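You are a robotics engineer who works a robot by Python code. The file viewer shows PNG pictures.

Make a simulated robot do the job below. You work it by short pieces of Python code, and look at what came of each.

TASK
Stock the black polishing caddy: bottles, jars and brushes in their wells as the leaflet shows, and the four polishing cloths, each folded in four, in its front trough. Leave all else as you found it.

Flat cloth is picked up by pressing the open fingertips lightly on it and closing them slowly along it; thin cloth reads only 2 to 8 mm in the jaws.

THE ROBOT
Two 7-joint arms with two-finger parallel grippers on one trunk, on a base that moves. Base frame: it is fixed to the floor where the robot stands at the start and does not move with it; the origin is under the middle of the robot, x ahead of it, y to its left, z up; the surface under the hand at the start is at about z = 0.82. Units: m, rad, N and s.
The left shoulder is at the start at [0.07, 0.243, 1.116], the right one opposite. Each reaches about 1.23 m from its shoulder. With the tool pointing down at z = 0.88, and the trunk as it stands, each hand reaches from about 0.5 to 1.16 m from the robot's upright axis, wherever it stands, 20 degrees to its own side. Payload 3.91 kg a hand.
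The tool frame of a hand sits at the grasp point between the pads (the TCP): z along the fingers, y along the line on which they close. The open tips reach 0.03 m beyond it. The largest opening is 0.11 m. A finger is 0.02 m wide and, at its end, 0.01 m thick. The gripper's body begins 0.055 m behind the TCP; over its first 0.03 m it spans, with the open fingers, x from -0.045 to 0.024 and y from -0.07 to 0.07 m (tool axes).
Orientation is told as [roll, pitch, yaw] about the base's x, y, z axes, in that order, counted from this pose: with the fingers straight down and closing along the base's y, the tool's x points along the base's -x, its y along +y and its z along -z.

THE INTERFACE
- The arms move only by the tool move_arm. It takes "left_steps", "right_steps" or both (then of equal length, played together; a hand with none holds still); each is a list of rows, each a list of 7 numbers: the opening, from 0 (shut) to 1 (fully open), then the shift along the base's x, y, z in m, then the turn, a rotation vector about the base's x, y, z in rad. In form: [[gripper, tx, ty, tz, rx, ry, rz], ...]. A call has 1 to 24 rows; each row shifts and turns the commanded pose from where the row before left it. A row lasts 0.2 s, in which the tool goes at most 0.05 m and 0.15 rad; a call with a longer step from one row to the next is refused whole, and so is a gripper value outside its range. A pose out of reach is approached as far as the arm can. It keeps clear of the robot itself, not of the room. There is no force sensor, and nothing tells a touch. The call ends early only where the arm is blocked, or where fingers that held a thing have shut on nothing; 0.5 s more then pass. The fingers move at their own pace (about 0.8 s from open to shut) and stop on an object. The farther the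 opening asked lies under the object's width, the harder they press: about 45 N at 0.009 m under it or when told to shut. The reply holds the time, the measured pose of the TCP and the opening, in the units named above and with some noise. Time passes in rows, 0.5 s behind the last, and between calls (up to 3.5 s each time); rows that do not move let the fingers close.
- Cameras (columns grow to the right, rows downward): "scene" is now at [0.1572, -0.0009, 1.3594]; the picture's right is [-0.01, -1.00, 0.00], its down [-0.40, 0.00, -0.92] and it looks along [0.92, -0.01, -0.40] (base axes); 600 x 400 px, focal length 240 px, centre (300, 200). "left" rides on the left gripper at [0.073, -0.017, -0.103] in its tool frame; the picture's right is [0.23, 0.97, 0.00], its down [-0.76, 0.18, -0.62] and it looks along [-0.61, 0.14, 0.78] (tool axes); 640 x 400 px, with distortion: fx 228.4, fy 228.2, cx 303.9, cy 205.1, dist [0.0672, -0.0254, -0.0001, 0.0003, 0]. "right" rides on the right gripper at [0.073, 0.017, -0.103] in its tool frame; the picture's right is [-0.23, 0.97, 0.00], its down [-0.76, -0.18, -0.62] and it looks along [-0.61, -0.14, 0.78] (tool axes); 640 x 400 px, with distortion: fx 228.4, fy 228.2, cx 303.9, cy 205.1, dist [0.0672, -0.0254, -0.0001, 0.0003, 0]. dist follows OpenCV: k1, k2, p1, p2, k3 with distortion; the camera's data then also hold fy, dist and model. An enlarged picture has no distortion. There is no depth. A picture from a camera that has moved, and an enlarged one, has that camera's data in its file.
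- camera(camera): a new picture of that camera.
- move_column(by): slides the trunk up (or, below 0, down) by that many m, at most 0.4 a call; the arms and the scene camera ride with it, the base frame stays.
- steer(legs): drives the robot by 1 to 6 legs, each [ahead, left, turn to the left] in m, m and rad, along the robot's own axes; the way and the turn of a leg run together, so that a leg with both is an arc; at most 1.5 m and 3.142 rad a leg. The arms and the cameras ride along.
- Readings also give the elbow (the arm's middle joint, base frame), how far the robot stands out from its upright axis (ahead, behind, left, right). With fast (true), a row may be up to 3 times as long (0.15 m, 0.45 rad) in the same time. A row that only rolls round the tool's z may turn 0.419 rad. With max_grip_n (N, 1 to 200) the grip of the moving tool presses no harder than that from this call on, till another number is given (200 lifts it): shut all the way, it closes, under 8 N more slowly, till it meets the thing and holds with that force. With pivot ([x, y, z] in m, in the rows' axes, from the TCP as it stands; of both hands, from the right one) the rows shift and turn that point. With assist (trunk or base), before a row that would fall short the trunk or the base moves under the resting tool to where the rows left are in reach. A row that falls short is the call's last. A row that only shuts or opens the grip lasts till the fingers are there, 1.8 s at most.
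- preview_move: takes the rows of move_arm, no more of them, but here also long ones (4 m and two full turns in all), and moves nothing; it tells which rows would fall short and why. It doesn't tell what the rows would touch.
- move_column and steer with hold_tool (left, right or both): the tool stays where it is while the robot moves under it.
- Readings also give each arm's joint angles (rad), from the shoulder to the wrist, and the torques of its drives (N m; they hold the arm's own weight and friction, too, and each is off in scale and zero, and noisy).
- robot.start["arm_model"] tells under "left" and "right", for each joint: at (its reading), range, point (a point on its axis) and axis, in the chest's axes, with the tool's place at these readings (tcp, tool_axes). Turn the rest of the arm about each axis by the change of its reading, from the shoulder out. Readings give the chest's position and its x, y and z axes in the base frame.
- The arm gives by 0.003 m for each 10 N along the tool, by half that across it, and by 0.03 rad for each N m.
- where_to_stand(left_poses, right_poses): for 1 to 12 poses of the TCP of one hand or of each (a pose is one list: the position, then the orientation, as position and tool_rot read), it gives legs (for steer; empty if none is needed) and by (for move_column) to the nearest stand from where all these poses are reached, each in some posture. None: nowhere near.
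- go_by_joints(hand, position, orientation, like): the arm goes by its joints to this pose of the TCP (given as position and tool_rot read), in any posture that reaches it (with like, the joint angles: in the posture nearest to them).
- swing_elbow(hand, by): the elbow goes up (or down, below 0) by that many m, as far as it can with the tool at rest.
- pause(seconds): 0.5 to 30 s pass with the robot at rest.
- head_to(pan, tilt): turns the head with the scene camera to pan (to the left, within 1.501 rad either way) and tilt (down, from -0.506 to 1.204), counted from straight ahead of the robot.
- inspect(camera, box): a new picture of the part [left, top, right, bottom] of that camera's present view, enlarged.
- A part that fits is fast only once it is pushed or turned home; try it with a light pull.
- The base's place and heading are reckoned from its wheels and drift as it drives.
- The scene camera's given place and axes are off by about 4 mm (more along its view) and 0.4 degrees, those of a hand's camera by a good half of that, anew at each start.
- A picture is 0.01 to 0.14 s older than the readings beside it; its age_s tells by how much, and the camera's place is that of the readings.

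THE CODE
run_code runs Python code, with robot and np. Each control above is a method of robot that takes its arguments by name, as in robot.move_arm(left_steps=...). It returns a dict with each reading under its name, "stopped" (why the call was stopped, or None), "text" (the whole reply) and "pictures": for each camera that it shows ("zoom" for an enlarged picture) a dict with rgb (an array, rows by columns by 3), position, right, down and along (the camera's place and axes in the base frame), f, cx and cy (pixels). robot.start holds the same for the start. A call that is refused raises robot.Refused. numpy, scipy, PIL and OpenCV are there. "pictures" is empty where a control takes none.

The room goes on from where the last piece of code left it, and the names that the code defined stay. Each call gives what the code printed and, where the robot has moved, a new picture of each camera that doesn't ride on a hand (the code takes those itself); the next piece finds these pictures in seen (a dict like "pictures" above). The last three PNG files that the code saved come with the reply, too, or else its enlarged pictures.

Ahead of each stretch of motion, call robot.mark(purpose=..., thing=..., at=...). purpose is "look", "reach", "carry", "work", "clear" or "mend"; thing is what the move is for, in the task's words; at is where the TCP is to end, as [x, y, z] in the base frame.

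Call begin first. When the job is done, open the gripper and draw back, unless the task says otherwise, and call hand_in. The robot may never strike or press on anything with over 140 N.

Request:
begin()

```text
The code runs in /workdir/runs/start0.
time_s: 0.0
left_position: [0.6911, 0.2348, 1.0354]
left_tool_rot: [0.0, 0.0, 0.0]
left_grip_width: 0.11
left_joint angles: [1.705, 0.935, -1.503, 2.012, 1.71, -1.691, 1.087]
left_joint torques: [38.28, -2.82, 18.49, -0.97, 0.11, -0.08, -0.21]
left_elbow: [0.417, 0.656, 1.165]
right_position: [0.8403, -0.285, 1.0629]
right_tool_rot: [0.0, 0.002, 0.0]
right_grip_width: 0.11
right_joint angles: [1.742, 0.824, -1.543, 1.614, -1.454, 1.712, -2.34]
right_joint torques: [54.69, -9.41, 13.88, -3.45, -0.23, 0.25, 0.15]
right_elbow: [0.459, -0.614, 1.184]
trunk travel left (down, up): [-0.561, 0.379]
robot x, y, heading: [-0.003, 0.0009, -0.004]
stands out: [0.9, 0.27, 0.74, 0.7]
chest position: [0.011, 0.0001, 1.1148]
chest axes: [[1.0, 0.0, -0.0099], [0.0, 1.0, 0.0], [0.0099, 0.0, 1.0]]
head pan, tilt: [-0.01, 0.403]
at 0 s; pictures: scene
```

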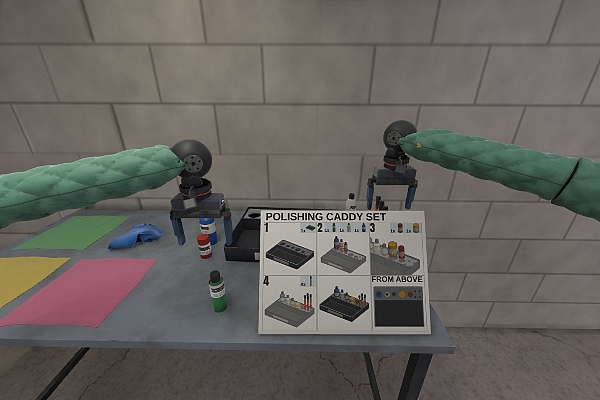

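```python
from PIL import Image
def save(p,name):
    Image.fromarray(np.asarray(p['rgb']).astype(np.uint8)).save(name)
print(robot.start.keys())
print(robot.start['arm_model'])
r=robot.inspect(camera='scene',box=[250,200,440,340]); save(r['pictures']['zoom'],'leaf.png'); print(r['pictures']['zoom']['rgb'].shape, r['text'])
r=robot.camera(camera='left'); save(r['pictures']['left'],'l.png'); print({k:v for k,v in r['pictures']['left'].items() if k!='rgb'})
r=robot.camera(camera='right'); save(r['pictures']['right'],'r.png')
```

```text
dict_keys(['stopped', 'text', 'time_s', 'left_position', 'left_tool_rot', 'left_grip_width', 'left_joint angles', 'left_joint torques', 'left_elbow', 'right_position', 'right_tool_rot', 'right_grip_width', 'right_joint angles', 'right_joint torques', 'right_elbow', 'trunk travel left (down, up)', 'robot x, y, heading', 'stands out', 'chest position', 'chest axes', 'head pan, tilt', 'pictures', 'arm_model'])
{'left': {'at': [1.70571, 0.93567, -1.50273, 2.01219, 1.71095, -1.69192, 1.08804], 'range': [[-1.15192, 2.96706], [-0.40143, 2.56563], [-2.56563, 2.56563], [0.03491, 2.51327], [-2.86234, 2.86234], [-2.00713, 2.00713], [-3.00197, 3.00197]], 'point': [[0.059, 0.1558, 0.0013], [0.059, 0.2424, 0.0014], [0.1542, 0.3731, 0.0152], [0.4056, 0.6558, 0.0545], [0.511, 0.533, 0.0809], [0.6668, 0.2346, 0.1247], [0.6679, 0.2347, 0.0697]], 'axis': [[0.0, -1.0, 0.0], [-0.1443, 0.0, 0.9895], [-0.587, -0.805, -0.0857], [0.1982, -0.0403, -0.9793], [-0.4589, 0.8791, -0.129], [-0.8853, -0.4647, -0.0173], [-0.0192, -0.0006, 0.9998]], 'slides': [False, False, False, False, False, False, False], 'tcp': [0.6705, 0.2348, -0.0653], 'tool_axes': [[-0.9998, -0.0006, -0.0192], [-0.0006, 1.0, 0.0006], [0.0192, 0.0006, -0.9998]]}, 'right': {'at': [1.74254, 0.82327, -1.54357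, 1.61478, -1.45334, 1.71234, -2.34031], 'range': [[-1.15192, 2.96706], [-0.40143, 2.56563], [-2.56563, 2.56563], [0.03491, 2.51327], [-2.86234, 2.86234], [-2.00713, 2.00713], [-3.00197, 3.00197]], 'point': [[0.059, -0.1559, 0.0013], [0.059, -0.2426, 0.0013], [0.1675, -0.3615, 0.0212], [0.4472, -0.6139, 0.0736], [0.5827, -0.5264, 0.1029], [0.8156, -0.285, 0.1551], [0.8166, -0.285, 0.1001]], 'axis': [[0.0, -1.0, 0.0], [0.1805, 0.0, -0.9836], [0.6687, -0.7334, 0.1227], [-0.2001, -0.0185, 0.9796], [0.686, 0.7112, 0.1536], [-0.7181, 0.6958, -0.0139], [0.0188, -0.0005, -0.9998]], 'slides': [False, False, False, False, False, False, False], 'tcp': [0.8192, -0.2851, -0.0349], 'tool_axes': [[-0.9998, 0.0, -0.0188], [0.0, 1.0, -0.0005], [0.0188, -0.0005, -0.9998]]}}
(400, 600, 3) 2.86 times; it has an f, cx and cy of its own
{'position': array([0.6182, 0.2179, 1.1387]), 'right': array([-0.2279,  0.9737,  0.0011]), 'down': array([0.7626, 0.1779, 0.6219]), 'along': array([ 0.6053,  0.1426, -0.7831]), 'f': 228.4, 'cx': 303.9, 'cy': 205.1, 'fy': 228.2, 'dist': array([ 0.0672, -0.0254, -0.0001,  0.0003,  0.    ]), 'model': 'radial', 'age_s': 0.131}
at 0 s; pictures: leaf.png, l.png, r.png
```

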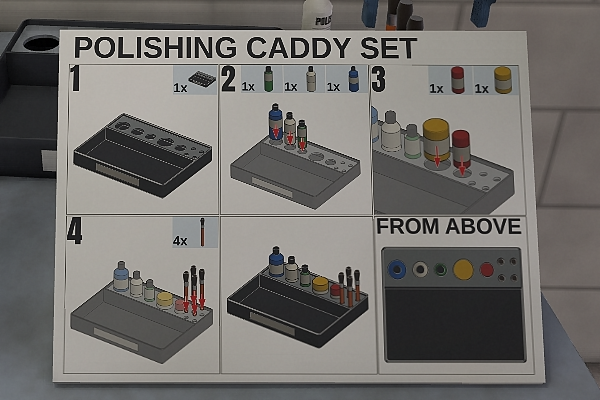

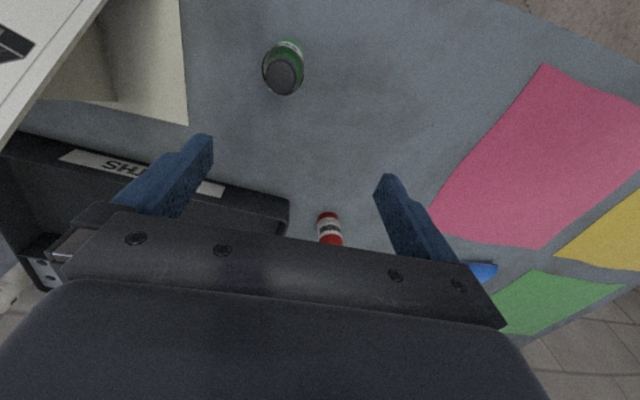

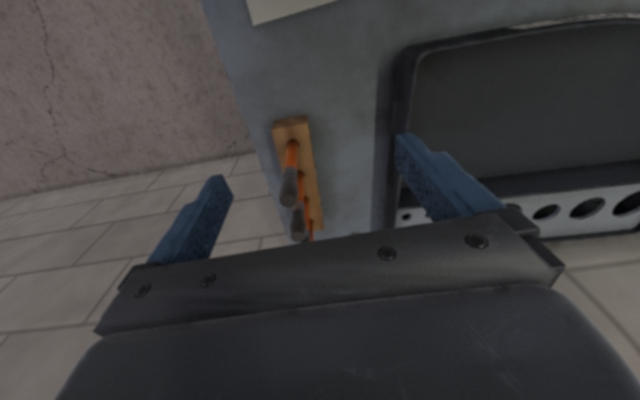

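```python
r=robot.inspect(camera='scene',box=[0,190,150,340]); save(r['pictures']['zoom'],'a.png')
r=robot.inspect(camera='scene',box=[130,190,290,330]); save(r['pictures']['zoom'],'b.png')
r=robot.inspect(camera='scene',box=[310,190,435,335]); save(r['pictures']['zoom'],'c.png')
print({k:v for k,v in r['pictures']['zoom'].items() if k!='rgb'})
print({k:v for k,v in robot.start['pictures']['scene'].items() if k!='rgb'})
```

```text
{'position': array([ 1.5720e-01, -9.0000e-04,  1.3594e+00]), 'right': array([-1.090e-02, -9.999e-01,  2.000e-04]), 'down': array([-0.4019,  0.0042, -0.9157]), 'along': array([ 0.9156, -0.01  , -0.4019]), 'f': 663.5, 'cx': 100.0, 'cy': 27.6, 'age_s': 0.101}
{'position': array([ 1.5720e-01, -9.0000e-04,  1.3594e+00]), 'right': array([-1.090e-02, -9.999e-01,  2.000e-04]), 'down': array([-0.4019,  0.0042, -0.9157]), 'along': array([ 0.9156, -0.01  , -0.4019]), 'f': 240.5, 'cx': 300.0, 'cy': 200.0, 'age_s': 0.101}
at 0 s; pictures: a.png, b.png, c.png
```

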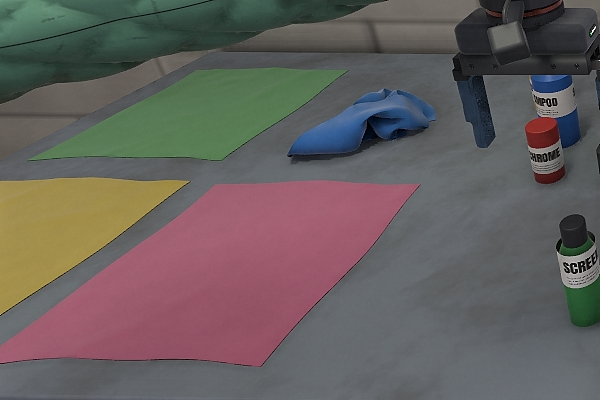

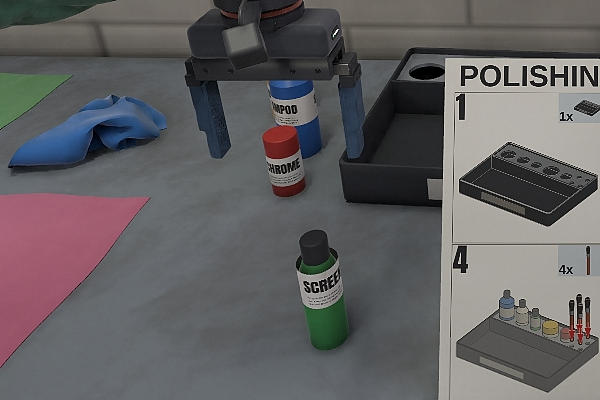

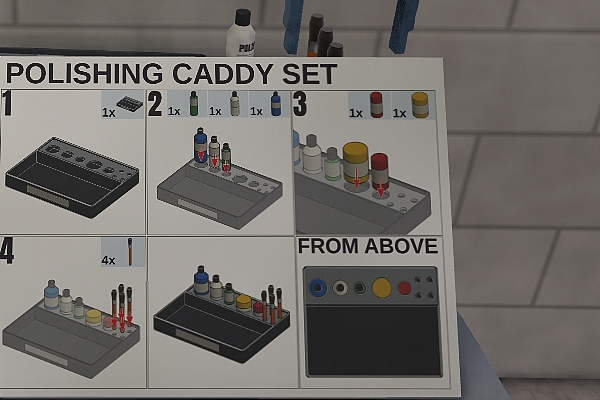

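```python
robot.mark(purpose='look',thing='table with caddy, bottles and cloths',at=[0.69,0.235,1.35])
r=robot.move_column(by=0.32); print(r['text'])
r=robot.head_to(pan=0.35,tilt=0.8); print(r['text'])
```

```text
time_s: 4.5
left_position: [0.692, 0.2349, 1.3547]
left_tool_rot: [0.0, 0.002, 0.0]
left_grip_width: 0.11
left_joint angles: [1.709, 0.939, -1.503, 2.018, 1.714, -1.693, 1.091]
left_joint torques: [38.16, -3.44, 19.14, -0.27, 0.1, -0.2, -0.27]
left_elbow: [0.416, 0.657, 1.485]
right_position: [0.8413, -0.285, 1.3819]
right_tool_rot: [0.0, 0.002, 0.0]
right_grip_width: 0.11
right_joint angles: [1.744, 0.826, -1.545, 1.621, -1.45, 1.714, -2.337]
right_joint torques: [54.09, -8.52, 13.37, -2.81, -0.27, 0.31, 0.06]
right_elbow: [0.458, -0.615, 1.503]
trunk travel left (down, up): [-0.881, 0.059]
robot x, y, heading: [-0.003, 0.0009, -0.004]
stands out: [0.9, 0.27, 0.74, 0.7]
chest position: [0.0146, 0.0001, 1.4335]
chest axes: [[0.9999, 0.0, -0.0102], [0.0, 1.0, -0.0001], [0.0102, 0.0001, 0.9999]]
head pan, tilt: [-0.01, 0.403]
time_s: 5.7
left_position: [0.6913, 0.2349, 1.3553]
left_tool_rot: [0.0, 0.002, 0.0]
left_grip_width: 0.11
left_joint angles: [1.709, 0.939, -1.503, 2.018, 1.714, -1.693, 1.093]
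left_joint torques: [37.48, -3.49, 18.59, -0.69, 0.16, -0.11, -0.28]
left_elbow: [0.416, 0.657, 1.485]
right_position: [0.8406, -0.285, 1.3826]
right_tool_rot: [0.0, 0.002, 0.0]
right_grip_width: 0.11
right_joint angles: [1.744, 0.827, -1.543, 1.621, -1.45, 1.714, -2.337]
right_joint torques: [55.41, -8.64, 13.87, -3.76, -0.33, 0.2, 0.07]
right_elbow: [0.457, -0.615, 1.503]
trunk travel left (down, up): [-0.881, 0.059]
robot x, y, heading: [-0.003, 0.0009, -0.004]
stands out: [0.9, 0.27, 0.74, 0.7]
chest position: [0.0142, 0.0001, 1.4336]
chest axes: [[1.0, 0.0, -0.0099], [0.0, 1.0, 0.0], [0.0099, 0.0, 1.0]]
head pan, tilt: [0.351, 0.801]
at 6 s; pictures: scene
```

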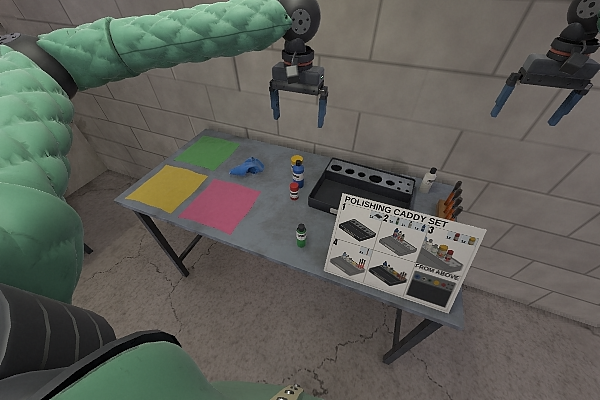

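```python
import cv2, pickle
def cam(p): return {k:v for k,v in p.items() if k!='rgb'}
def ray(p,u,v):
    x=(u-p['cx'])/p['f']; y=(v-p['cy'])/p.get('fy',p['f'])
    if 'dist' in p and p.get('dist') is not None:
        K=np.array([[p['f'],0,p['cx']],[0,p['fy'],p['cy']],[0,0,1.]])
        q=cv2.undistortPoints(np.array([[[u,v]]],float),K,np.array(p['dist'],float))[0,0]; x,y=q
    d=np.array(p['along'])+x*np.array(p['right'])+y*np.array(p['down'])
    return d/np.linalg.norm(d)
def hit(p,u,v,z=0.82):
    d=ray(p,u,v); o=np.array(p['position']); return o+d*(z-o[2])/d[2]
def proj(p,P):
    d=np.array(P,float)-np.array(p['position'])
    x=d@np.array(p['right'])/(d@np.array(p['along'])); y=d@np.array(p['down'])/(d@np.array(p['along']))
    if 'dist' in p and p.get('dist') is not None:
        k=p['dist']; r2=x*x+y*y; s=1+k[0]*r2+k[1]*r2*r2
        x,y=x*s+2*k[2]*x*y+k[3]*(r2+2*x*x), y*s+k[2]*(r2+2*y*y)+2*k[3]*x*y
    return np.array([p['cx']+p['f']*x,p['cy']+p.get('fy',p['f'])*y])
def tri(obs):
    A=np.zeros((3,3));b=np.zeros(3)
    for p,u,v in obs:
        d=ray(p,u,v);M=np.eye(3)-np.outer(d,d);A+=M;b+=M@np.array(p['position'])
    X=np.linalg.solve(A,b)
    return X,[np.round(proj(p,X)-[u,v],1) for p,u,v in obs]
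Z={}
def zoom(name,box,c='scene'):
    r=robot.inspect(camera=c,box=list(box)); p=r['pictures']['zoom']; Z[name]=p; save(p,name+'.png'); return p
np.set_printoptions(precision=4,suppress=True,linewidth=160)
S1=seen['scene']
zoom('cad1',[300,145,430,230])
zoom('bot1',[225,145,345,255])
zoom('clo1',[110,125,275,240])
print(cam(S1))
```

```text
{'position': array([0.1429, 0.0281, 1.6431]), 'right': array([ 0.3436, -0.9391, -0.0034]), 'down': array([-0.6808, -0.2466, -0.6897]), 'along': array([ 0.6469,  0.2393, -0.7241]), 'f': 240.5, 'cx': 300.0, 'cy': 200.0, 'age_s': 0.126}
at 6 s; pictures: cad1.png, bot1.png, clo1.png
```

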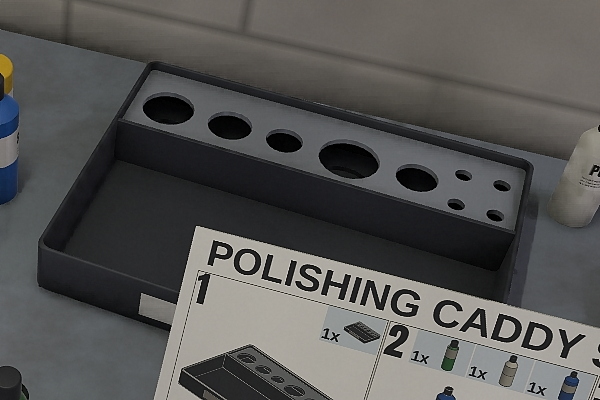

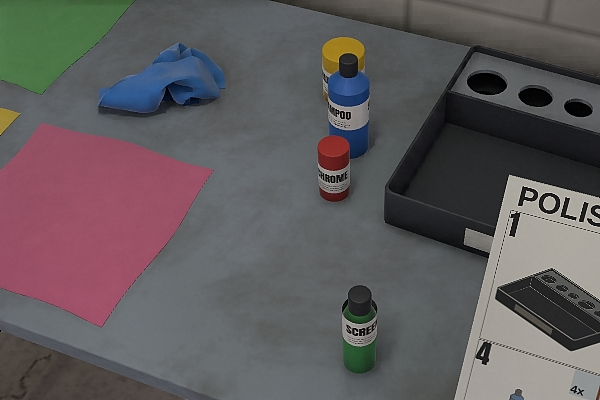

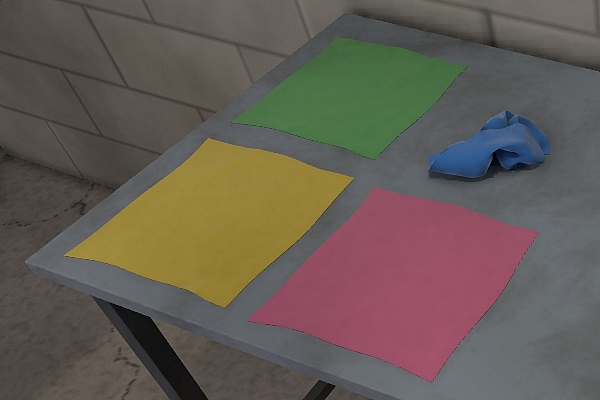

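```python
S0=robot.start['pictures']['scene']
def mkz(S,box):
    l,t,r_,b=box; s=600/(r_-l); p=cam(S); p['f']=S['f']*s; p['cx']=(S['cx']-l)*s; p['cy']=(S['cy']-t)*s; return p
A0=mkz(S0,[0,190,225,340]); B0=mkz(S0,[105,190,315,330])
C=Z['clo1']; print(cam(C))
for n,a,c in [('pink FR',(421,185),(540,233)),('pink NR',(264,366),(433,382)),('pink FL',(215,184),(374,187)),('yel FR',(190,182),(354,178)),('gr NR',(223,160),(374,159)),('gr FR',(349,70),(469,66)),('gr NL',(28,160),(231,123)),('gr FL',(197,70),(337,37))]:
    print(n,tri([(A0,*a),(C,*c)]))
for n,pts in dict(pink=[(540,233),(433,382),(247,320),(374,187)],yel=[(354,178),(226,307),(64,256),(207,138)],gr=[(469,66),(374,159),(231,123),(337,37)],table=[(26,263),(347,13),(600,70),(370,398)],blue=[(429,172),(549,152),(505,112)]).items():
    P=np.array([hit(C,*q) for q in pts]); print(n,P, np.linalg.norm(P-np.roll(P,1,0),axis=1))
zoom('rt1',[410,155,480,230])
zoom('blue1',[222,148,272,182])
zoom('leaf1',[320,185,495,320])
```

```text
{'position': array([0.1429, 0.0281, 1.6431]), 'right': array([ 0.3436, -0.9391, -0.0034]), 'down': array([-0.6808, -0.2466, -0.6897]), 'along': array([ 0.6469,  0.2393, -0.7241]), 'f': 836.6, 'cx': 673.9, 'cy': 260.9, 'age_s': 0.126}
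pink FR (array([0.8611, 0.4949, 0.8231]), [array([ 1.3, -0.6]), array([-1.1,  0.4])])
pink NR (array([0.5921, 0.5033, 0.819 ]), [array([ 1.2, -0.8]), array([-0.7,  0.4])])
pink FL (array([0.8618, 0.7663, 0.8265]), [array([ 1.5, -0.7]), array([-1. ,  0.4])])
yel FR (array([0.8736, 0.8112, 0.8211]), [array([ 1.5, -0.7]), array([-1. ,  0.5])])
gr NR (array([0.9233, 0.8086, 0.8206]), [array([ 0.6, -0.2]), array([-0.4,  0.2])])
gr FR (array([1.1874, 0.7935, 0.8271]), [array([ 1.4, -0.5]), array([-1.2,  0.4])])
gr NL (array([0.914 , 1.0675, 0.8293]), [array([ 0.8, -0.3]), array([-0.4,  0.2])])
gr FL (array([1.1877, 1.0639, 0.8281]), [array([ 1. , -0.4]), array([-0.7,  0.3])])
pink [[0.865  0.4955 0.82  ]
 [0.5924 0.5022 0.82  ]
 [0.5949 0.7765 0.82  ]
 [0.8689 0.7713 0.82  ]] [0.2758 0.2727 0.2743 0.274 ]
yel [[0.8761 0.8114 0.82  ]
 [0.6035 0.8168 0.82  ]
 [0.6022 1.0895 0.82  ]
 [0.8789 1.0882 0.82  ]] [0.2768 0.2727 0.2728 0.2767]
gr [[1.1983 0.7988 0.82  ]
 [0.9245 0.8088 0.82  ]
 [0.9235 1.0791 0.82  ]
 [1.1994 1.0735 0.82  ]] [0.2747 0.274  0.2703 0.2759]
table [[0.5744 1.1275 0.82  ]
 [1.2772 1.1067 0.82  ]
 [1.2646 0.5782 0.82  ]
 [0.5471 0.5599 0.82  ]] [0.5683 0.7031 0.5287 0.7177]
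blue [[0.9265 0.7126 0.82  ]
 [1.0315 0.5626 0.82  ]
 [1.1004 0.676  0.82  ]] [0.1776 0.183  0.1326]
at 6 s; pictures: rt1.png, blue1.png, leaf1.png
```

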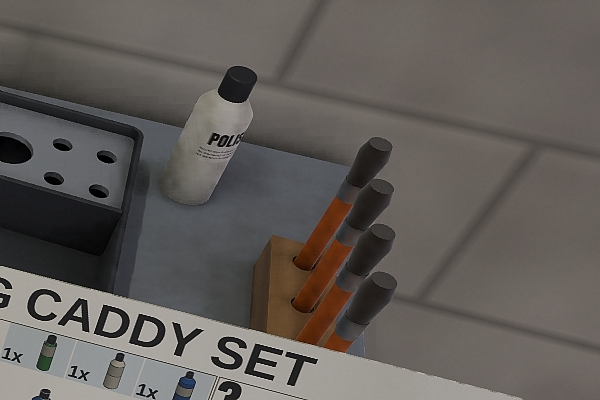

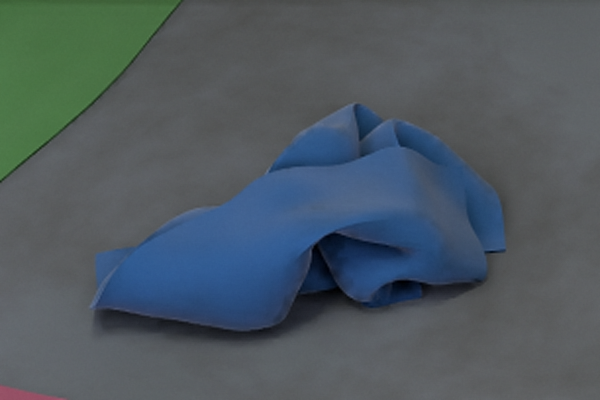

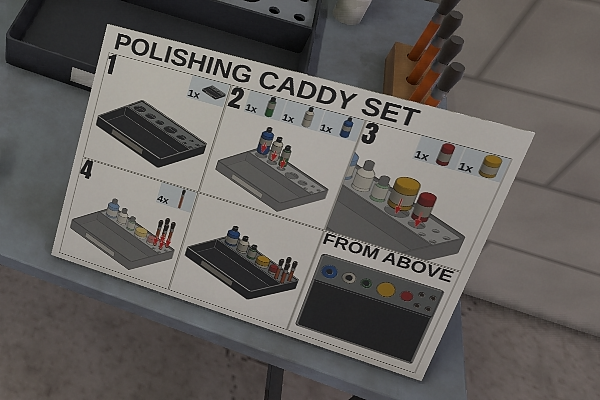

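```python
def snap(c,name):
    r=robot.camera(camera=c); p=r['pictures'][c]; Z[name]=p; save(p,name+'.png'); return p
L1=snap('left','l1'); R1=snap('right','r1')
```

```text
at 6 s; pictures: l1.png, r1.png
```

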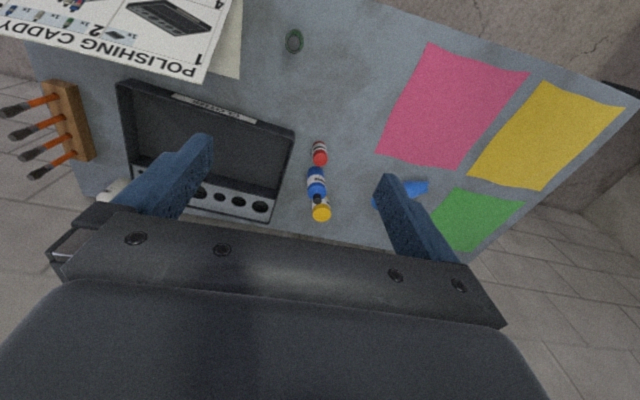

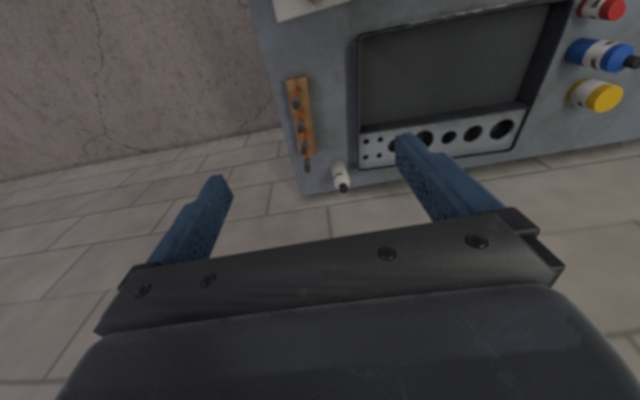

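```python
zoom('lz1',[110,70,350,230],'left')
zoom('rz1',[340,60,540,195],'right')
zoom('rz2',[250,65,400,200],'right')
print(cam(Z['lz1']),cam(Z['rz1']))
```

```text
{'position': array([0.6185, 0.218 , 1.4587]), 'right': array([-0.2278,  0.9737,  0.0014]), 'down': array([0.7631, 0.1777, 0.6213]), 'along': array([ 0.6047,  0.1426, -0.7835]), 'f': 576.6, 'cx': 498.8, 'cy': 334.1, 'age_s': 0.122} {'position': array([ 0.7675, -0.2688,  1.485 ]), 'right': array([ 0.2268,  0.974 , -0.0014]), 'down': array([ 0.7635, -0.177 ,  0.6211]), 'along': array([ 0.6046, -0.1419, -0.7837]), 'f': 685.3, 'cx': -72.7, 'cy': 425.7, 'age_s': 0.124}
at 6 s; pictures: lz1.png, rz1.png, rz2.png
```

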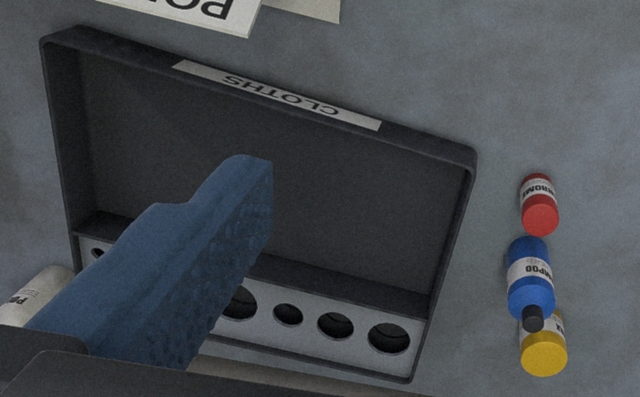

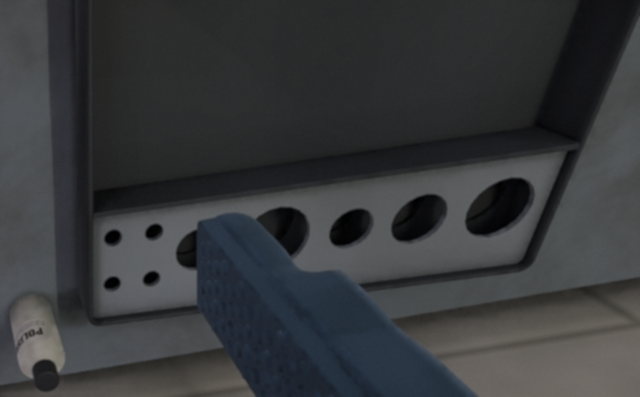

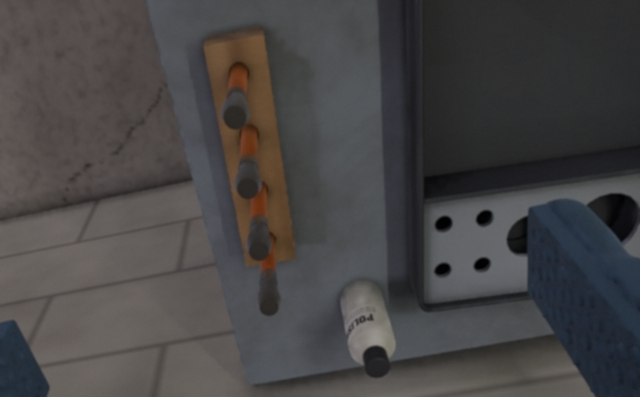

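```python
c1=Z['cad1']; b1=Z['bot1']; lz=Z['lz1']; rz=Z['rz1']; rz2=Z['rz2']; rt=Z['rt1']
F={}
F['w1']=[(c1,168,108),(lz,389,338),(rz,500,207)]
F['w2']=[(c1,230,125.5),(lz,335,326.5),(rz,419,218)]
F['w3']=[(c1,284,140.5),(lz,287.5,314),(rz,351,227)]
F['h_FL']=[(c1,463,175),(rz,151.5,278),(rz2,482,264.5),(rt,63,145)]
F['h_FR']=[(c1,502,186),(rz,112,283.5),(rz2,442.5,269.5),(rt,107,157)]
F['h_NL']=[(c1,456,204.5),(rz,153.5,231.5),(rz2,484.5,217.5),(rt,54,178.5)]
F['h_NR']=[(c1,494.5,216),(rz,113,237),(rz2,443.5,223),(rt,99,191)]
F['red']=[(b1,334,145),(lz,540,219),(B0,281,134)]
F['blue']=[(b1,348.5,59),(lz,532,322)]
F['yel']=[(b1,344,48),(lz,544,359)]
F['green']=[(b1,360,294),(B0,313.5,238)]
F['white']=[(rt,241,74),(rz2,377,366),(rz,46,380)]
F['b1']=[(rt,383,281),(rz2,234,117)]
F['b2']=[(rt,383,231),(rz2,247,187)]
F['b3']=[(rt,382,186),(rz2,259,250)]
F['b4']=[(rt,381,144),(rz2,268,305)]
F['cadNLtop']=[(c1,40,241),(lz,474,170)]
F['cadFLtop']=[(c1,152,62),(lz,412,381),(rz,530,266)]
F['cadFRtop']=[(c1,532,163),(rz,91,322)]
for k,v in F.items(): print(k,*tri(v))
```

```text
w1 [1.1119 0.1872 0.8696] [array([ 0.7, -0.2]), array([ 0.5, -0.1]), array([ 0.2, -0.3])]
w2 [1.1069 0.1172 0.8696] [array([ 0.5, -1.1]), array([ 0.6, -1.1]), array([-0.2,  0.3])]
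w3 [1.1014 0.0575 0.8693] [array([ 0.6, -0.8]), array([ 0.6, -0.5]), array([-0.1, -0.2])]
h_FL [ 1.1127 -0.1257  0.8669] [array([-0.5, -1. ]), array([-1.6, -0.7]), array([-1.3, -1. ]), array([-1.8, -1.8])]
h_FR [ 1.1097 -0.1639  0.8665] [array([-1.1, -1.5]), array([-1.8, -1. ]), array([-1.5, -0.8]), array([-1.5, -1.6])]
h_NL [ 1.0647 -0.122   0.8666] [array([-0.8, -1.2]), array([-1.2, -0.9]), array([-1.5, -0.7]), array([-1.3, -1.3])]
h_NR [ 1.0617 -0.1596  0.8661] [array([-0.7, -1.6]), array([-1.6, -0.9]), array([-1.3, -0.7]), array([-1.7, -1. ])]
red [0.886  0.3295 0.9001] [array([0.3, 0.6]), array([ 2.7, -0.2]), array([ 2.1, -0.9])]
blue [0.9689 0.3387 0.9727] [array([ 1.5, -0.1]), array([ 1.8, -0.3])]
yel [1.0688 0.3838 0.9085] [array([ 0.8, -0.1]), array([ 0.9, -0.1])]
green [0.6505 0.2118 0.9385] [array([-1.2,  0.2]), array([ 1.4, -0.6])]
white [ 1.1499 -0.2443  0.9519] [array([-1.2, -1.2]), array([-0.8, -0.2]), array([-0.5, -0.5])]
b1 [ 0.8942 -0.3177  0.9858] [array([-2.6, -1.4]), array([-2.4, -0.7])]
b2 [ 0.9428 -0.3203  0.9888] [array([-2.5, -1.4]), array([-2.3, -0.7])]
b3 [ 0.9927 -0.3232  0.989 ] [array([-2.9, -1.8]), array([-2.7, -0.8])]
b4 [ 1.0415 -0.3265  0.9897] [array([-2.2, -1.4]), array([-2. , -0.7])]
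cadNLtop [0.8556 0.2493 0.8841] [array([ 1.5, -0.2]), array([ 1.3, -0.3])]
cadFLtop [1.1766 0.2253 0.8766] [array([-1.2,  0.3]), array([-0.9,  0.7]), array([-0.3, -0.6])]
cadFRtop [ 1.1421 -0.1887  0.8779] [array([-0.9, -1. ]), array([-1.2, -0.7])]
at 6 s; pictures: none, as the robot has not moved
```

```python
robot.mark(purpose='reach',thing='bottles',at=[0.84,0.235,1.235])
r=robot.steer(legs=[[0.15,0,0]]); print(r['stopped'],r['robot x, y, heading'],r['time_s'])
r=robot.move_column(by=-0.12)
r=robot.head_to(pan=0.05,tilt=0.78); print(r['text'])
ST=r
```

```text
None [0.1538, -0.0003, 0.001] 8.3
time_s: 11.4
left_position: [0.844, 0.2334, 1.2358]
left_tool_rot: [0.0, 0.002, 0.0]
left_grip_width: 0.11
left_joint angles: [1.712, 0.937, -1.506, 2.016, 1.717, -1.693, 1.091]
left_joint torques: [37.52, -4.18, 18.92, -0.76, 0.15, -0.17, -0.27]
left_elbow: [0.57, 0.655, 1.365]
right_position: [0.9927, -0.2869, 1.2629]
right_tool_rot: [0.0, 0.002, -0.002]
right_grip_width: 0.11
right_joint angles: [1.747, 0.826, -1.545, 1.62, -1.45, 1.714, -2.339]
right_joint torques: [55.17, -9.77, 13.2, -2.73, -0.13, 0.21, 0.1]
right_elbow: [0.61, -0.616, 1.383]
trunk travel left (down, up): [-0.759, 0.181]
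robot x, y, heading: [0.1536, -0.0003, 0.001]
stands out: [0.9, 0.27, 0.74, 0.7]
chest position: [0.1658, -0.0004, 1.3127]
chest axes: [[0.9999, -0.0012, -0.01], [0.0012, 1.0, -0.0001], [0.01, 0.0, 0.9999]]
head pan, tilt: [0.051, 0.778]
at 11 s; pictures: scene
```

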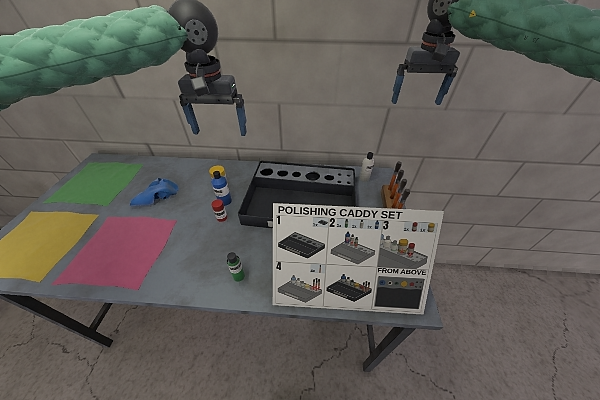

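```python
S2=seen['scene']
zoom('s2w',[254,140,358,209]); 
L2=snap('left','l2'); R2=snap('right','r2')
```

```text
at 11 s; pictures: s2w.png, l2.png, r2.png
```

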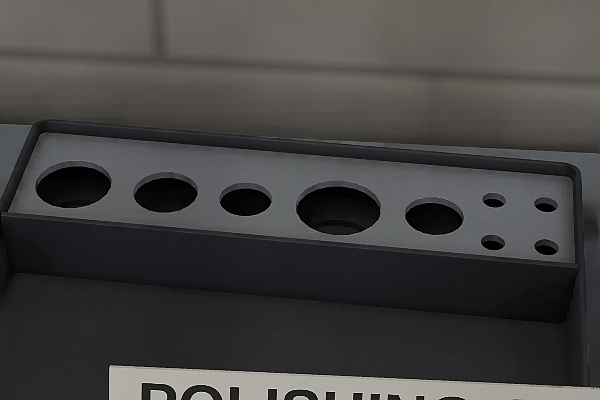

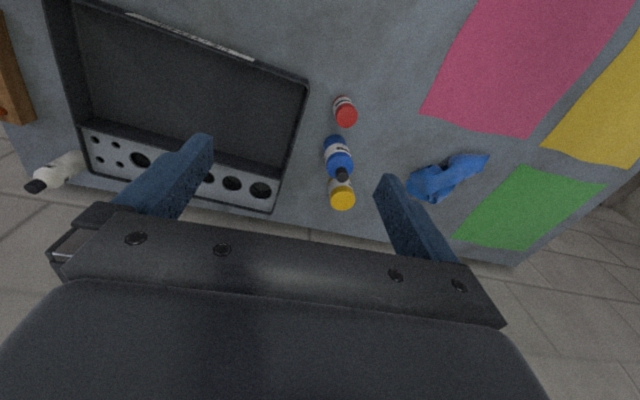

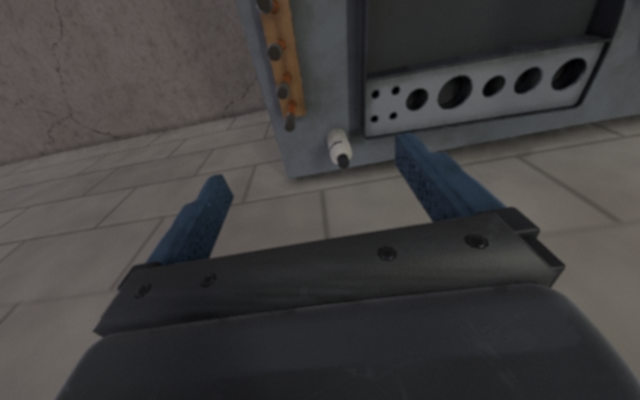

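```python
zoom('r2a',[360,50,520,150],'right'); zoom('r2b',[470,30,610,118],'right'); zoom('l2a',[80,110,200,185],'left'); zoom('l2b',[195,150,295,213],'left')
```

```text
at 11 s; pictures: r2b.png, l2a.png, l2b.png
```

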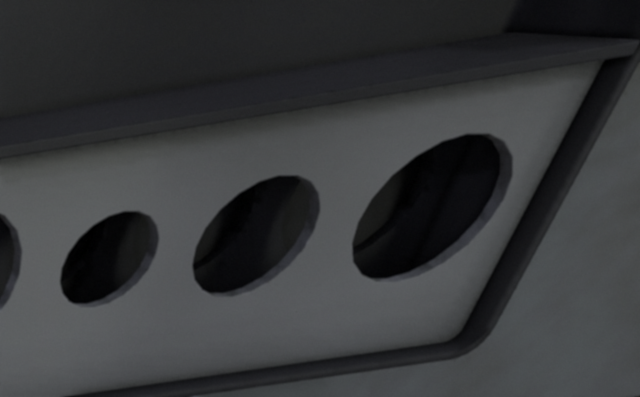

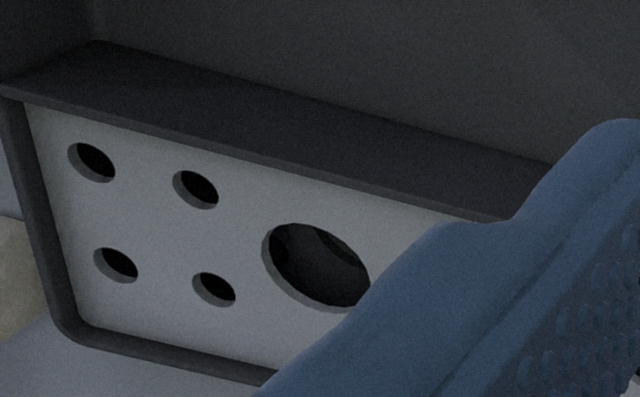

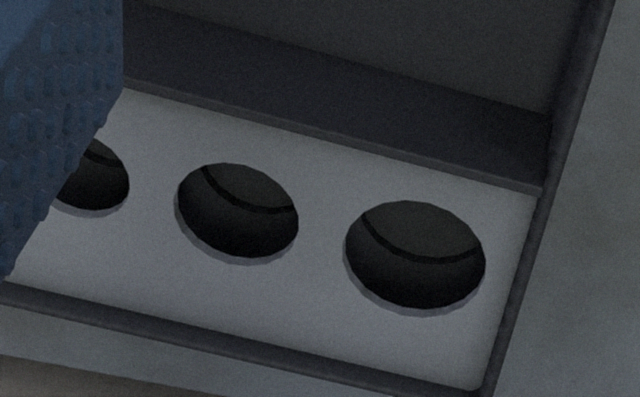

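```python
zoom('s2b',[170,160,270,227]); zoom('l2c',[250,88,450,213],'left'); zoom('s2r',[335,145,435,212]); zoom('s2g',[185,235,285,302])
import os
for n in ['s2b','l2c','s2r']: save(Z[n],n+'.png')
```

```text
at 11 s; pictures: s2b.png, l2c.png, s2r.png
```

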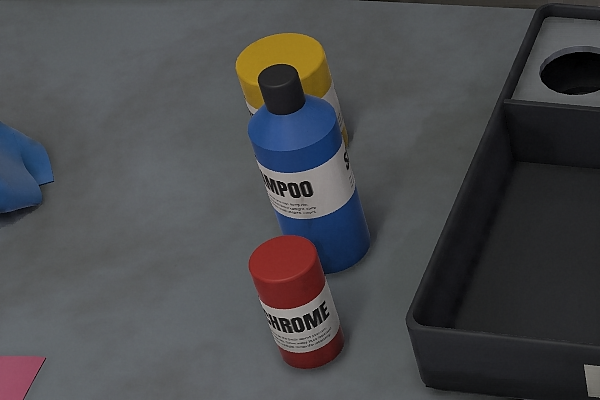

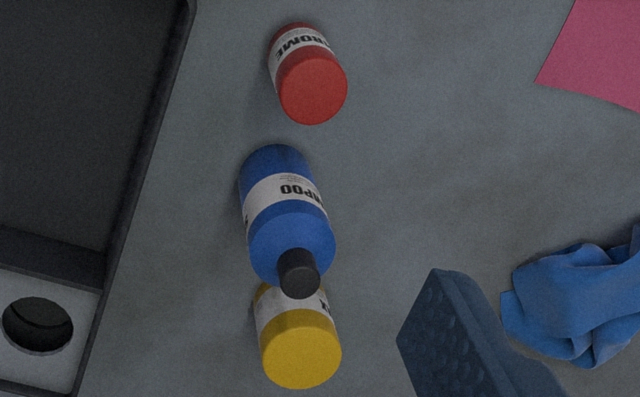

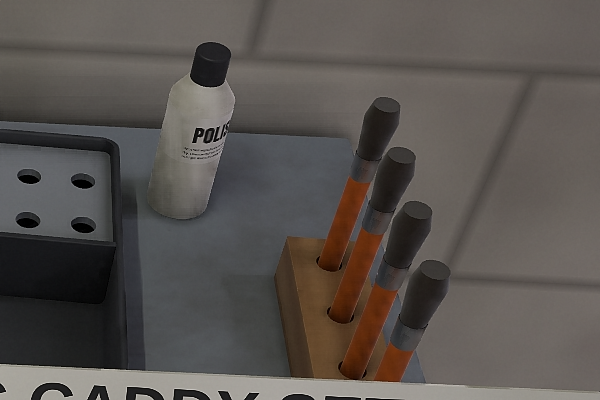

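```python
from scipy.optimize import least_squares
from scipy.spatial.transform import Rotation as Rot
from scipy import ndimage as ndi
CAL={'scene':np.zeros(6),'left':np.zeros(6),'right':np.zeros(6)}
def corr(p,c,cal=None,ep=None):
    d=(CAL if cal is None else cal)[c]
    R=np.array([p['right'],p['down'],p['along']],float).T
    U,_,Vt=np.linalg.svd(R); R=U@Vt
    o=np.array(p['position'])+R@d[:3]; R=R@Rot.from_rotvec(d[3:]).as_matrix()
    if ep is not None:
        Q=Rot.from_euler('z',ep[2]).as_matrix(); o=Q@o+[ep[0],ep[1],0]; R=Q@R
    q=dict(p); q['position']=o; q['right'],q['down'],q['along']=R.T; return q
def hits(p,uv,z):
    uv=np.asarray(uv,float)
    d=p['along'][None]+((uv[:,0]-p['cx'])/p['f'])[:,None]*p['right']+((uv[:,1]-p['cy'])/p['f'])[:,None]*p['down']
    return p['position']+d*((z-p['position'][2])/d[:,2])[:,None]
W=dict(w1=[1.112,0.187,.028],w2=[1.107,0.117,.0238],w3=[1.1014,0.0575,.0198],w4=[1.096,-0.010,.032],w5=[1.091,-0.081,.022],
       hFL=[1.1127,-0.1257,.009],hFR=[1.1097,-0.1639,.009],hNL=[1.0647,-0.122,.009],hNR=[1.0617,-0.1596,.009])
ZD=0.869
def edge(p,c,k,n=48,frac=0.5):
    # outer edge of the opening: walk inwards from the deck till brightness drops
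    q=corr(p,c); g=ndi.gaussian_filter(np.asarray(p['rgb'],float).mean(2),0.8)
    x,y,r=W[k]; cen=proj(q,[x,y,ZD-0.002]); H,Wd=g.shape
    for it in range(2):
        pts=[]
        c0=proj(q,[x,y,ZD-0.002])
        for a in np.linspace(0,2*np.pi,n,endpoint=False):
            e=proj(q,[x+(r+0.005)*np.cos(a),y+(r+0.005)*np.sin(a),ZD-0.002])-c0
            s=np.linspace(1,0.1,200); uv=cen+s[:,None]*e
            if uv.min()<1 or uv[:,0].max()>Wd-2 or uv[:,1].max()>H-2: return None
            v=ndi.map_coordinates(g,[uv[:,1],uv[:,0]],order=1)
            hi=np.median(v[:15]); lo=np.percentile(v,10); t=lo+frac*(hi-lo)
            i=np.argmax(v<t)
            if i>0: pts.append(uv[i])
        pts=np.array(pts); cen=cv2.fitEllipse(pts.astype(np.float32))[0]; cen=np.array(cen)
    return pts
WOBS=[]
def addw(name,c,ep,keys,frac=0.3):
    p=Z[name]; im=np.ascontiguousarray(np.clip(np.asarray(p['rgb'],float)*1.6,0,255).astype(np.uint8))
    for k in keys:
        e=edge(p,c,k,frac=frac)
        if e is None: print('skip',name,k); continue
        WOBS.append((name,c,ep,k,e))
        for u,v in e: im[int(round(v)),int(round(u))]=[255,0,0]
    return im
allk=list(W)
ims=[addw('s2w','scene',1,allk),addw('r2a','right',1,['w4','w5','w3','hFL','hFR','hNL','hNR']),addw('r2b','right',1,['w1','w2']),addw('l2a','left',1,['hFL','hFR','hNL','hNR']),addw('l2b','left',1,['w1','w2']),addw('cad1','scene',0,allk),addw('lz1','left',0,['w1','w2','w3']),addw('rz1','right',0,['w1','w2','w3','hFL','hFR','hNL','hNR'])]
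def tile(ims,name,cols=2):
    ims=[np.pad(np.asarray(i).astype(np.uint8),((0,400-i.shape[0]),(0,640-i.shape[1]),(0,0))) for i in ims]
    while len(ims)%cols: ims.append(ims[0]*0)
    Image.fromarray(np.vstack([np.hstack(ims[i:i+cols]) for i in range(0,len(ims),cols)])).save(name)
tile(ims[:4],'t1.png'); tile(ims[4:],'t2.png')
```

```text
at 11 s; pictures: t1.png, t2.png
```

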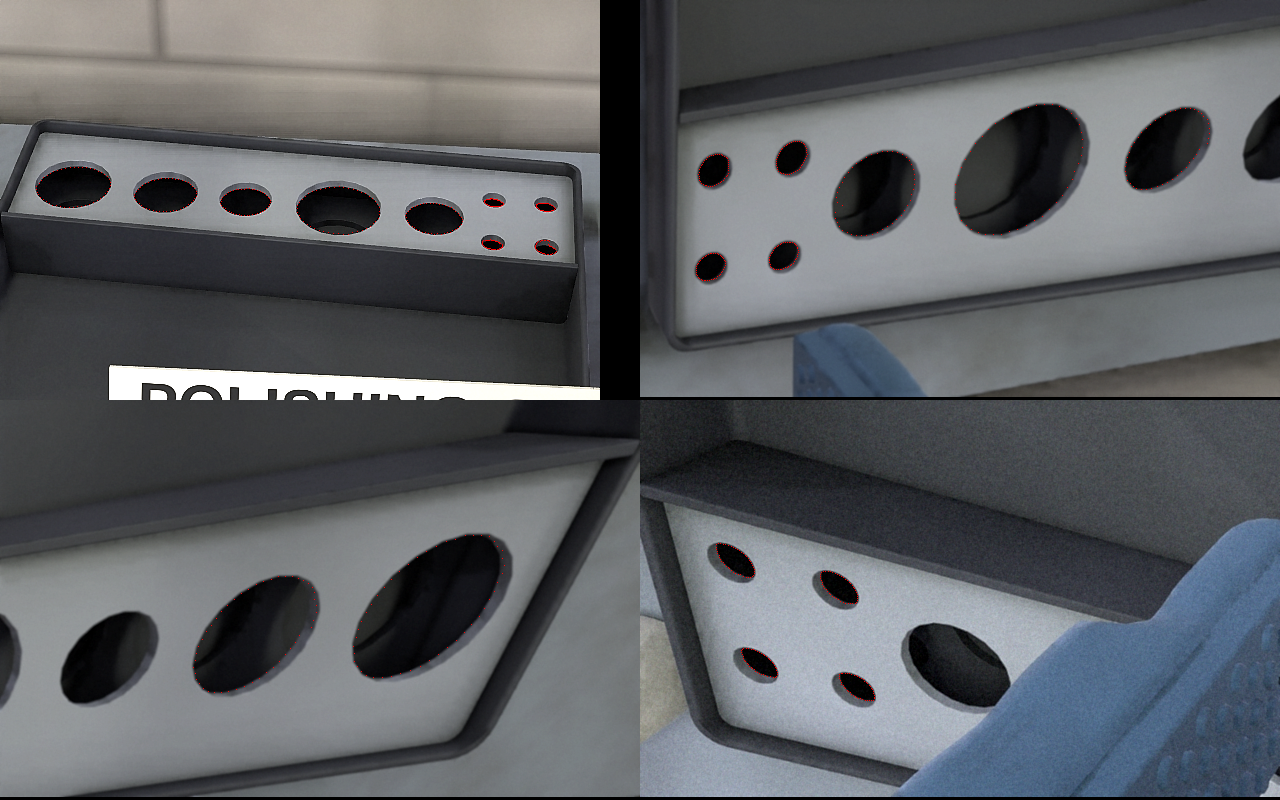

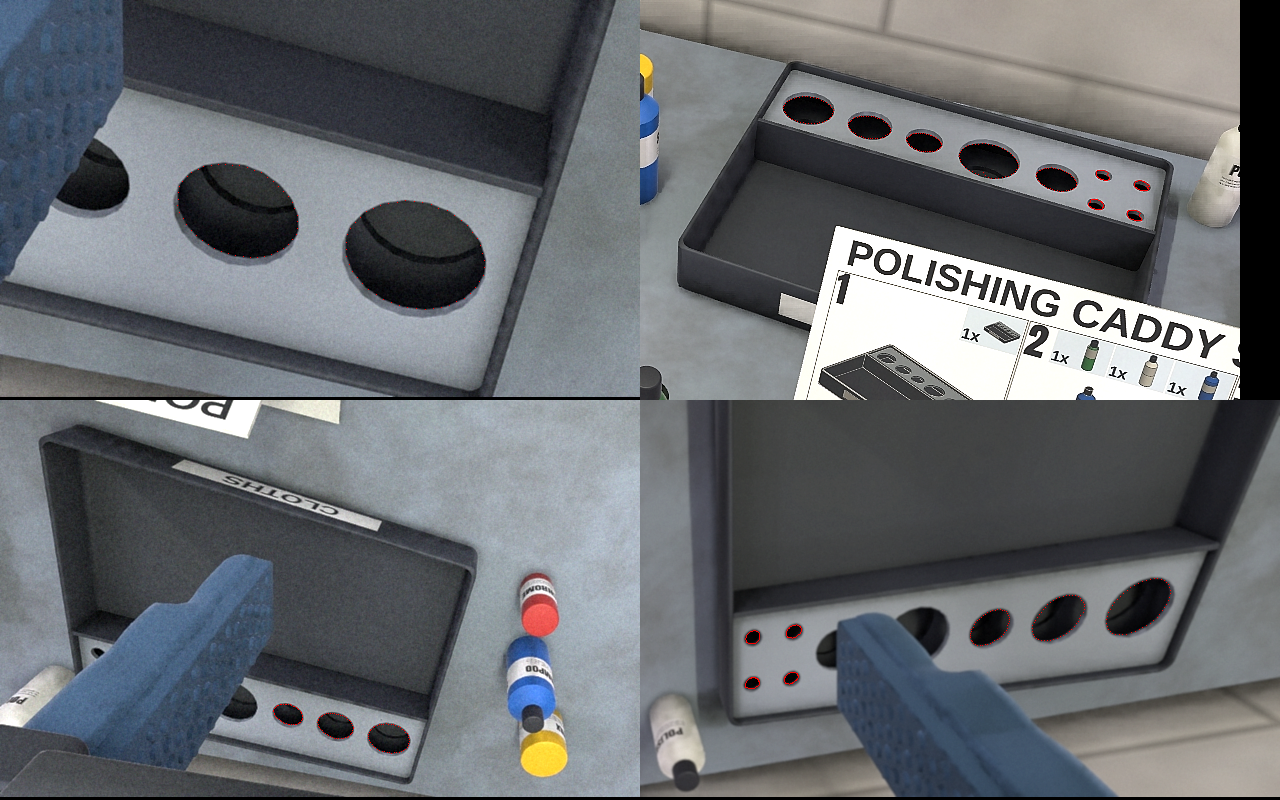

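```python
Z['B0']=B0; Z['A0']=A0
PT={'red':[('bot1','scene',0,334,145),('lz1','left',0,540,219),('s2b','scene',1,282,257),('l2c','left',1,314,92)],
'blue':[('bot1','scene',0,348.5,59),('lz1','left',0,532,323),('s2b','scene',1,278,76),('l2c','left',1,300.5,282)],
'yel':[('bot1','scene',0,344,48),('lz1','left',0,544,360),('s2b','scene',1,280,56),('l2c','left',1,302,357)],
'white':[('rt1','scene',0,241,74),('rz2','right',0,377,367),('s2r','scene',1,213,50)],
'green':[('bot1','scene',0,360,294),('B0','scene',0,313.5,238)],
'b1':[('rt1','scene',0,383,281),('rz2','right',0,234,117),('s2r','scene',1,433,270)],
'b2':[('rt1','scene',0,383,231),('rz2','right',0,247,187),('s2r','scene',1,417,210)],
'b3':[('rt1','scene',0,382,186),('rz2','right',0,259,250),('s2r','scene',1,402,155)],
'b4':[('rt1','scene',0,381,144),('rz2','right',0,268,305),('s2r','scene',1,387,104)],
'gNR':[('A0','scene',0,223,160),('clo1','scene',0,374,159)],
'pFR':[('A0','scene',0,421,185),('clo1','scene',0,540,233),('s2b','scene',1,45,357),('l2c','left',1,533,82)],
}
PX={k:tri([(Z[n],u,v) for n,c,e,u,v in o])[0] for k,o in PT.items()}
EP0=np.zeros(3); TH=0.004
def BA(verbose=True):
    global ZD,EP0,TH
    wk=list(W); pk=list(PT); names=sorted({o[0] for o in WOBS}|{o[0] for v in PT.values() for o in v})
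    x0=np.concatenate([CAL['scene'],CAL['left'],CAL['right'],EP0,[ZD,TH],np.array([W[k] for k in wk]).ravel(),np.array([PX[k] if k in PX else tri([(Z[n],u,v) for n,c,e,u,v in PT[k]])[0] for k in pk]).ravel()])
    def f(x,detail=False):
        cal={'scene':x[:6],'left':x[6:12],'right':x[12:18]}; ep=x[18:21]; zd,th=x[21:23]
        w=dict(zip(wk,x[23:23+3*len(wk)].reshape(-1,3))); P=dict(zip(pk,x[23+3*len(wk):].reshape(-1,3)))
        cache={}
        def Q(n,c,e):
            if n not in cache: cache[n]=corr(Z[n],c,cal,ep if e==0 else None)
            return cache[n]
        res=[x[:3]/0.003,x[3:6]/0.005,x[6:9]/0.0015,x[9:12]/0.003,x[12:15]/0.0015,x[15:18]/0.003,ep/[0.004,0.004,0.005],[(th-0.004)/0.002]]
        det=[]
        for n,c,e,k,uv in WOBS:
            q=Q(n,c,e); a=np.linalg.norm(hits(q,uv,zd)[:,:2]-w[k][:2],axis=1); b=np.linalg.norm(hits(q,uv,zd-th)[:,:2]-w[k][:2],axis=1)
            d=np.maximum(a,b)-w[k][2]; res.append(d/0.0005/np.sqrt(len(d)/4)); det.append((n,k,round(1000*np.sqrt(np.mean(d*d)),2)))
        for k in pk:
            for n,c,e,u,v in PT[k]:
                d=proj(Q(n,c,e),P[k])-[u,v]; res.append(d/1.5); det.append((n,k,np.round(d,1).tolist()))
        if detail: return det,cal,ep,zd,th,w,P
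        return np.concatenate(res)
    s=least_squares(f,x0,x_scale=0.001,loss='soft_l1',f_scale=2.0)
    det,cal,EP0,ZD,TH,w,P=f(s.x,True); CAL.update(cal); PX.update(P)
    for k in wk: W[k]=w[k]
    sd=np.sqrt(np.diag(np.linalg.inv(s.jac.T@s.jac)))
    if verbose: print(det)
    print('cost',s.cost,'CAL',CAL,'ep',EP0,'ZD',ZD,TH); print('sd',sd[:26]*1000)
    for k in wk: print(k,W[k])
    for k in pk: print(k,PX[k])
BA()
```

```text
[('s2w', 'w1', np.float64(0.52)), ('s2w', 'w2', np.float64(0.4)), ('s2w', 'w3', np.float64(0.35)), ('s2w', 'w4', np.float64(0.47)), ('s2w', 'w5', np.float64(0.42)), ('s2w', 'hFL', np.float64(0.73)), ('s2w', 'hFR', np.float64(0.69)), ('s2w', 'hNL', np.float64(0.6)), ('s2w', 'hNR', np.float64(1.61)), ('r2a', 'w4', np.float64(0.46)), ('r2a', 'w5', np.float64(0.86)), ('r2a', 'w3', np.float64(0.92)), ('r2a', 'hFL', np.float64(0.14)), ('r2a', 'hFR', np.float64(0.19)), ('r2a', 'hNL', np.float64(0.1)), ('r2a', 'hNR', np.float64(0.3)), ('r2b', 'w1', np.float64(0.71)), ('r2b', 'w2', np.float64(1.06)), ('l2a', 'hFL', np.float64(0.21)), ('l2a', 'hFR', np.float64(0.31)), ('l2a', 'hNL', np.float64(0.24)), ('l2a', 'hNR', np.float64(0.37)), ('l2b', 'w1', np.float64(0.62)), ('l2b', 'w2', np.float64(0.53)), ('cad1', 'w1', np.float64(0.54)), ('cad1', 'w2', np.float64(0.57)), ('cad1', 'w3', np.float64(0.49)), ('cad1', 'w4', np.float64(1.25)), ('cad1', 'w5', np.float64(0.74)), ('cad1', 'hFL', np.float64(1.88)), ('cad1', 'hFR', np.float64(1.83)), ('cad1', 'hNL', np.float64(1.68)), ('cad1', 'hNR', np.float64(1.5)), ('lz1', 'w1', np.float64(0.6)), ('lz1', 'w2', np.float64(0.64)), ('lz1', 'w3', np.float64(0.44)), ('rz1', 'w1', np.float64(0.75)), ('rz1', 'w2', np.float64(0.81)), ('rz1', 'w3', np.float64(0.57)), ('rz1', 'hFL', np.float64(0.6)), ('rz1', 'hFR', np.float64(0.71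)), ('rz1', 'hNL', np.float64(0.68)), ('rz1', 'hNR', np.float64(0.88)), ('bot1', 'red', [-0.2, 0.6]), ('lz1', 'red', [-0.3, 0.8]), ('s2b', 'red', [0.1, -0.2]), ('l2c', 'red', [0.2, -0.3]), ('bot1', 'blue', [0.2, 0.2]), ('lz1', 'blue', [0.4, 0.6]), ('s2b', 'blue', [-0.1, -0.0]), ('l2c', 'blue', [-0.3, -0.3]), ('bot1', 'yel', [-0.2, 0.5]), ('lz1', 'yel', [-1.1, -1.0]), ('s2b', 'yel', [-1.0, 0.0]), ('l2c', 'yel', [-0.5, 0.7]), ('rt1', 'white', [0.8, -1.3]), ('rz2', 'white', [0.5, 0.2]), ('s2r', 'white', [-0.2, 1.5]), ('bot1', 'green', [-0.3, 0.0]), ('B0', 'green', [0.2, -0.1]), ('rt1', 'b1', [0.3, -1.6]), ('rz2', 'b1', [0.2, 0.1]), ('s2r', 'b1', [0.1, 1.3]), ('rt1', 'b2', [-0.0, -0.8]), ('rz2', 'b2', [-0.2, -0.0]), ('s2r', 'b2', [-0.0, 0.5]), ('rt1', 'b3', [0.1, -1.1]), ('rz2', 'b3', [-1.0, -0.3]), ('s2r', 'b3', [-0.6, 0.5]), ('rt1', 'b4', [0.1, -1.3]), ('rz2', 'b4', [0.1, 0.0]), ('s2r', 'b4', [0.1, 1.1]), ('A0', 'gNR', [-0.4, 0.3]), ('clo1', 'gNR', [0.6, -0.3]), ('A0', 'pFR', [-0.1, -0.8]), ('clo1', 'pFR', [-0.4, -0.2]), ('s2b', 'pFR', [0.9, 0.6]), ('l2c', 'pFR', [0.6, 0.3])]
cost 224.53603350105237 CAL {'scene': array([-0.0007,  0.0034,  0.0067,  0.0045,  0.0024, -0.0027]), 'left': array([ 0.001 , -0.    , -0.0017, -0.0006,  0.0015, -0.0008]), 'right': array([-0.0011, -0.0002, -0.0003, -0.0026, -0.    ,  0.002 ])} ep [-0.0004  0.0027 -0.0027] ZD 0.8677710912110946 0.004029055946607684
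sd [1.6679 1.9721 1.3666 1.886  1.7594 1.2121 1.2915 1.1396 1.2765 1.7839 1.764  1.5131 1.206  1.2074 1.2477 2.0371 1.5628 1.6997 0.5234 1.0662 0.8986 1.5871
 0.2424 1.7535 1.3614 0.1471]
w1 [1.1164 0.1876 0.0271]
w2 [1.1106 0.1179 0.0228]
w3 [1.1055 0.0578 0.0182]
w4 [ 1.0997 -0.0112  0.0302]
w5 [ 1.0937 -0.0808  0.0203]
hFL [ 1.1152 -0.1256  0.0078]
hFR [ 1.1121 -0.1636  0.0078]
hNL [ 1.0672 -0.1219  0.0079]
hNR [ 1.0644 -0.1595  0.008 ]
red [0.8876 0.3289 0.9008]
blue [0.9756 0.3414 0.9678]
yel [1.0706 0.3838 0.908 ]
white [ 1.1517 -0.2449  0.9531]
green [0.656  0.2119 0.9349]
b1 [ 0.8942 -0.3165  0.9877]
b2 [ 0.9429 -0.3196  0.9898]
b3 [ 0.9926 -0.3229  0.9904]
b4 [ 1.0415 -0.326   0.9914]
gNR [0.9367 0.8121 0.8121]
pFR [0.8688 0.4946 0.8197]
at 11 s; pictures: none, as the robot has not moved
```

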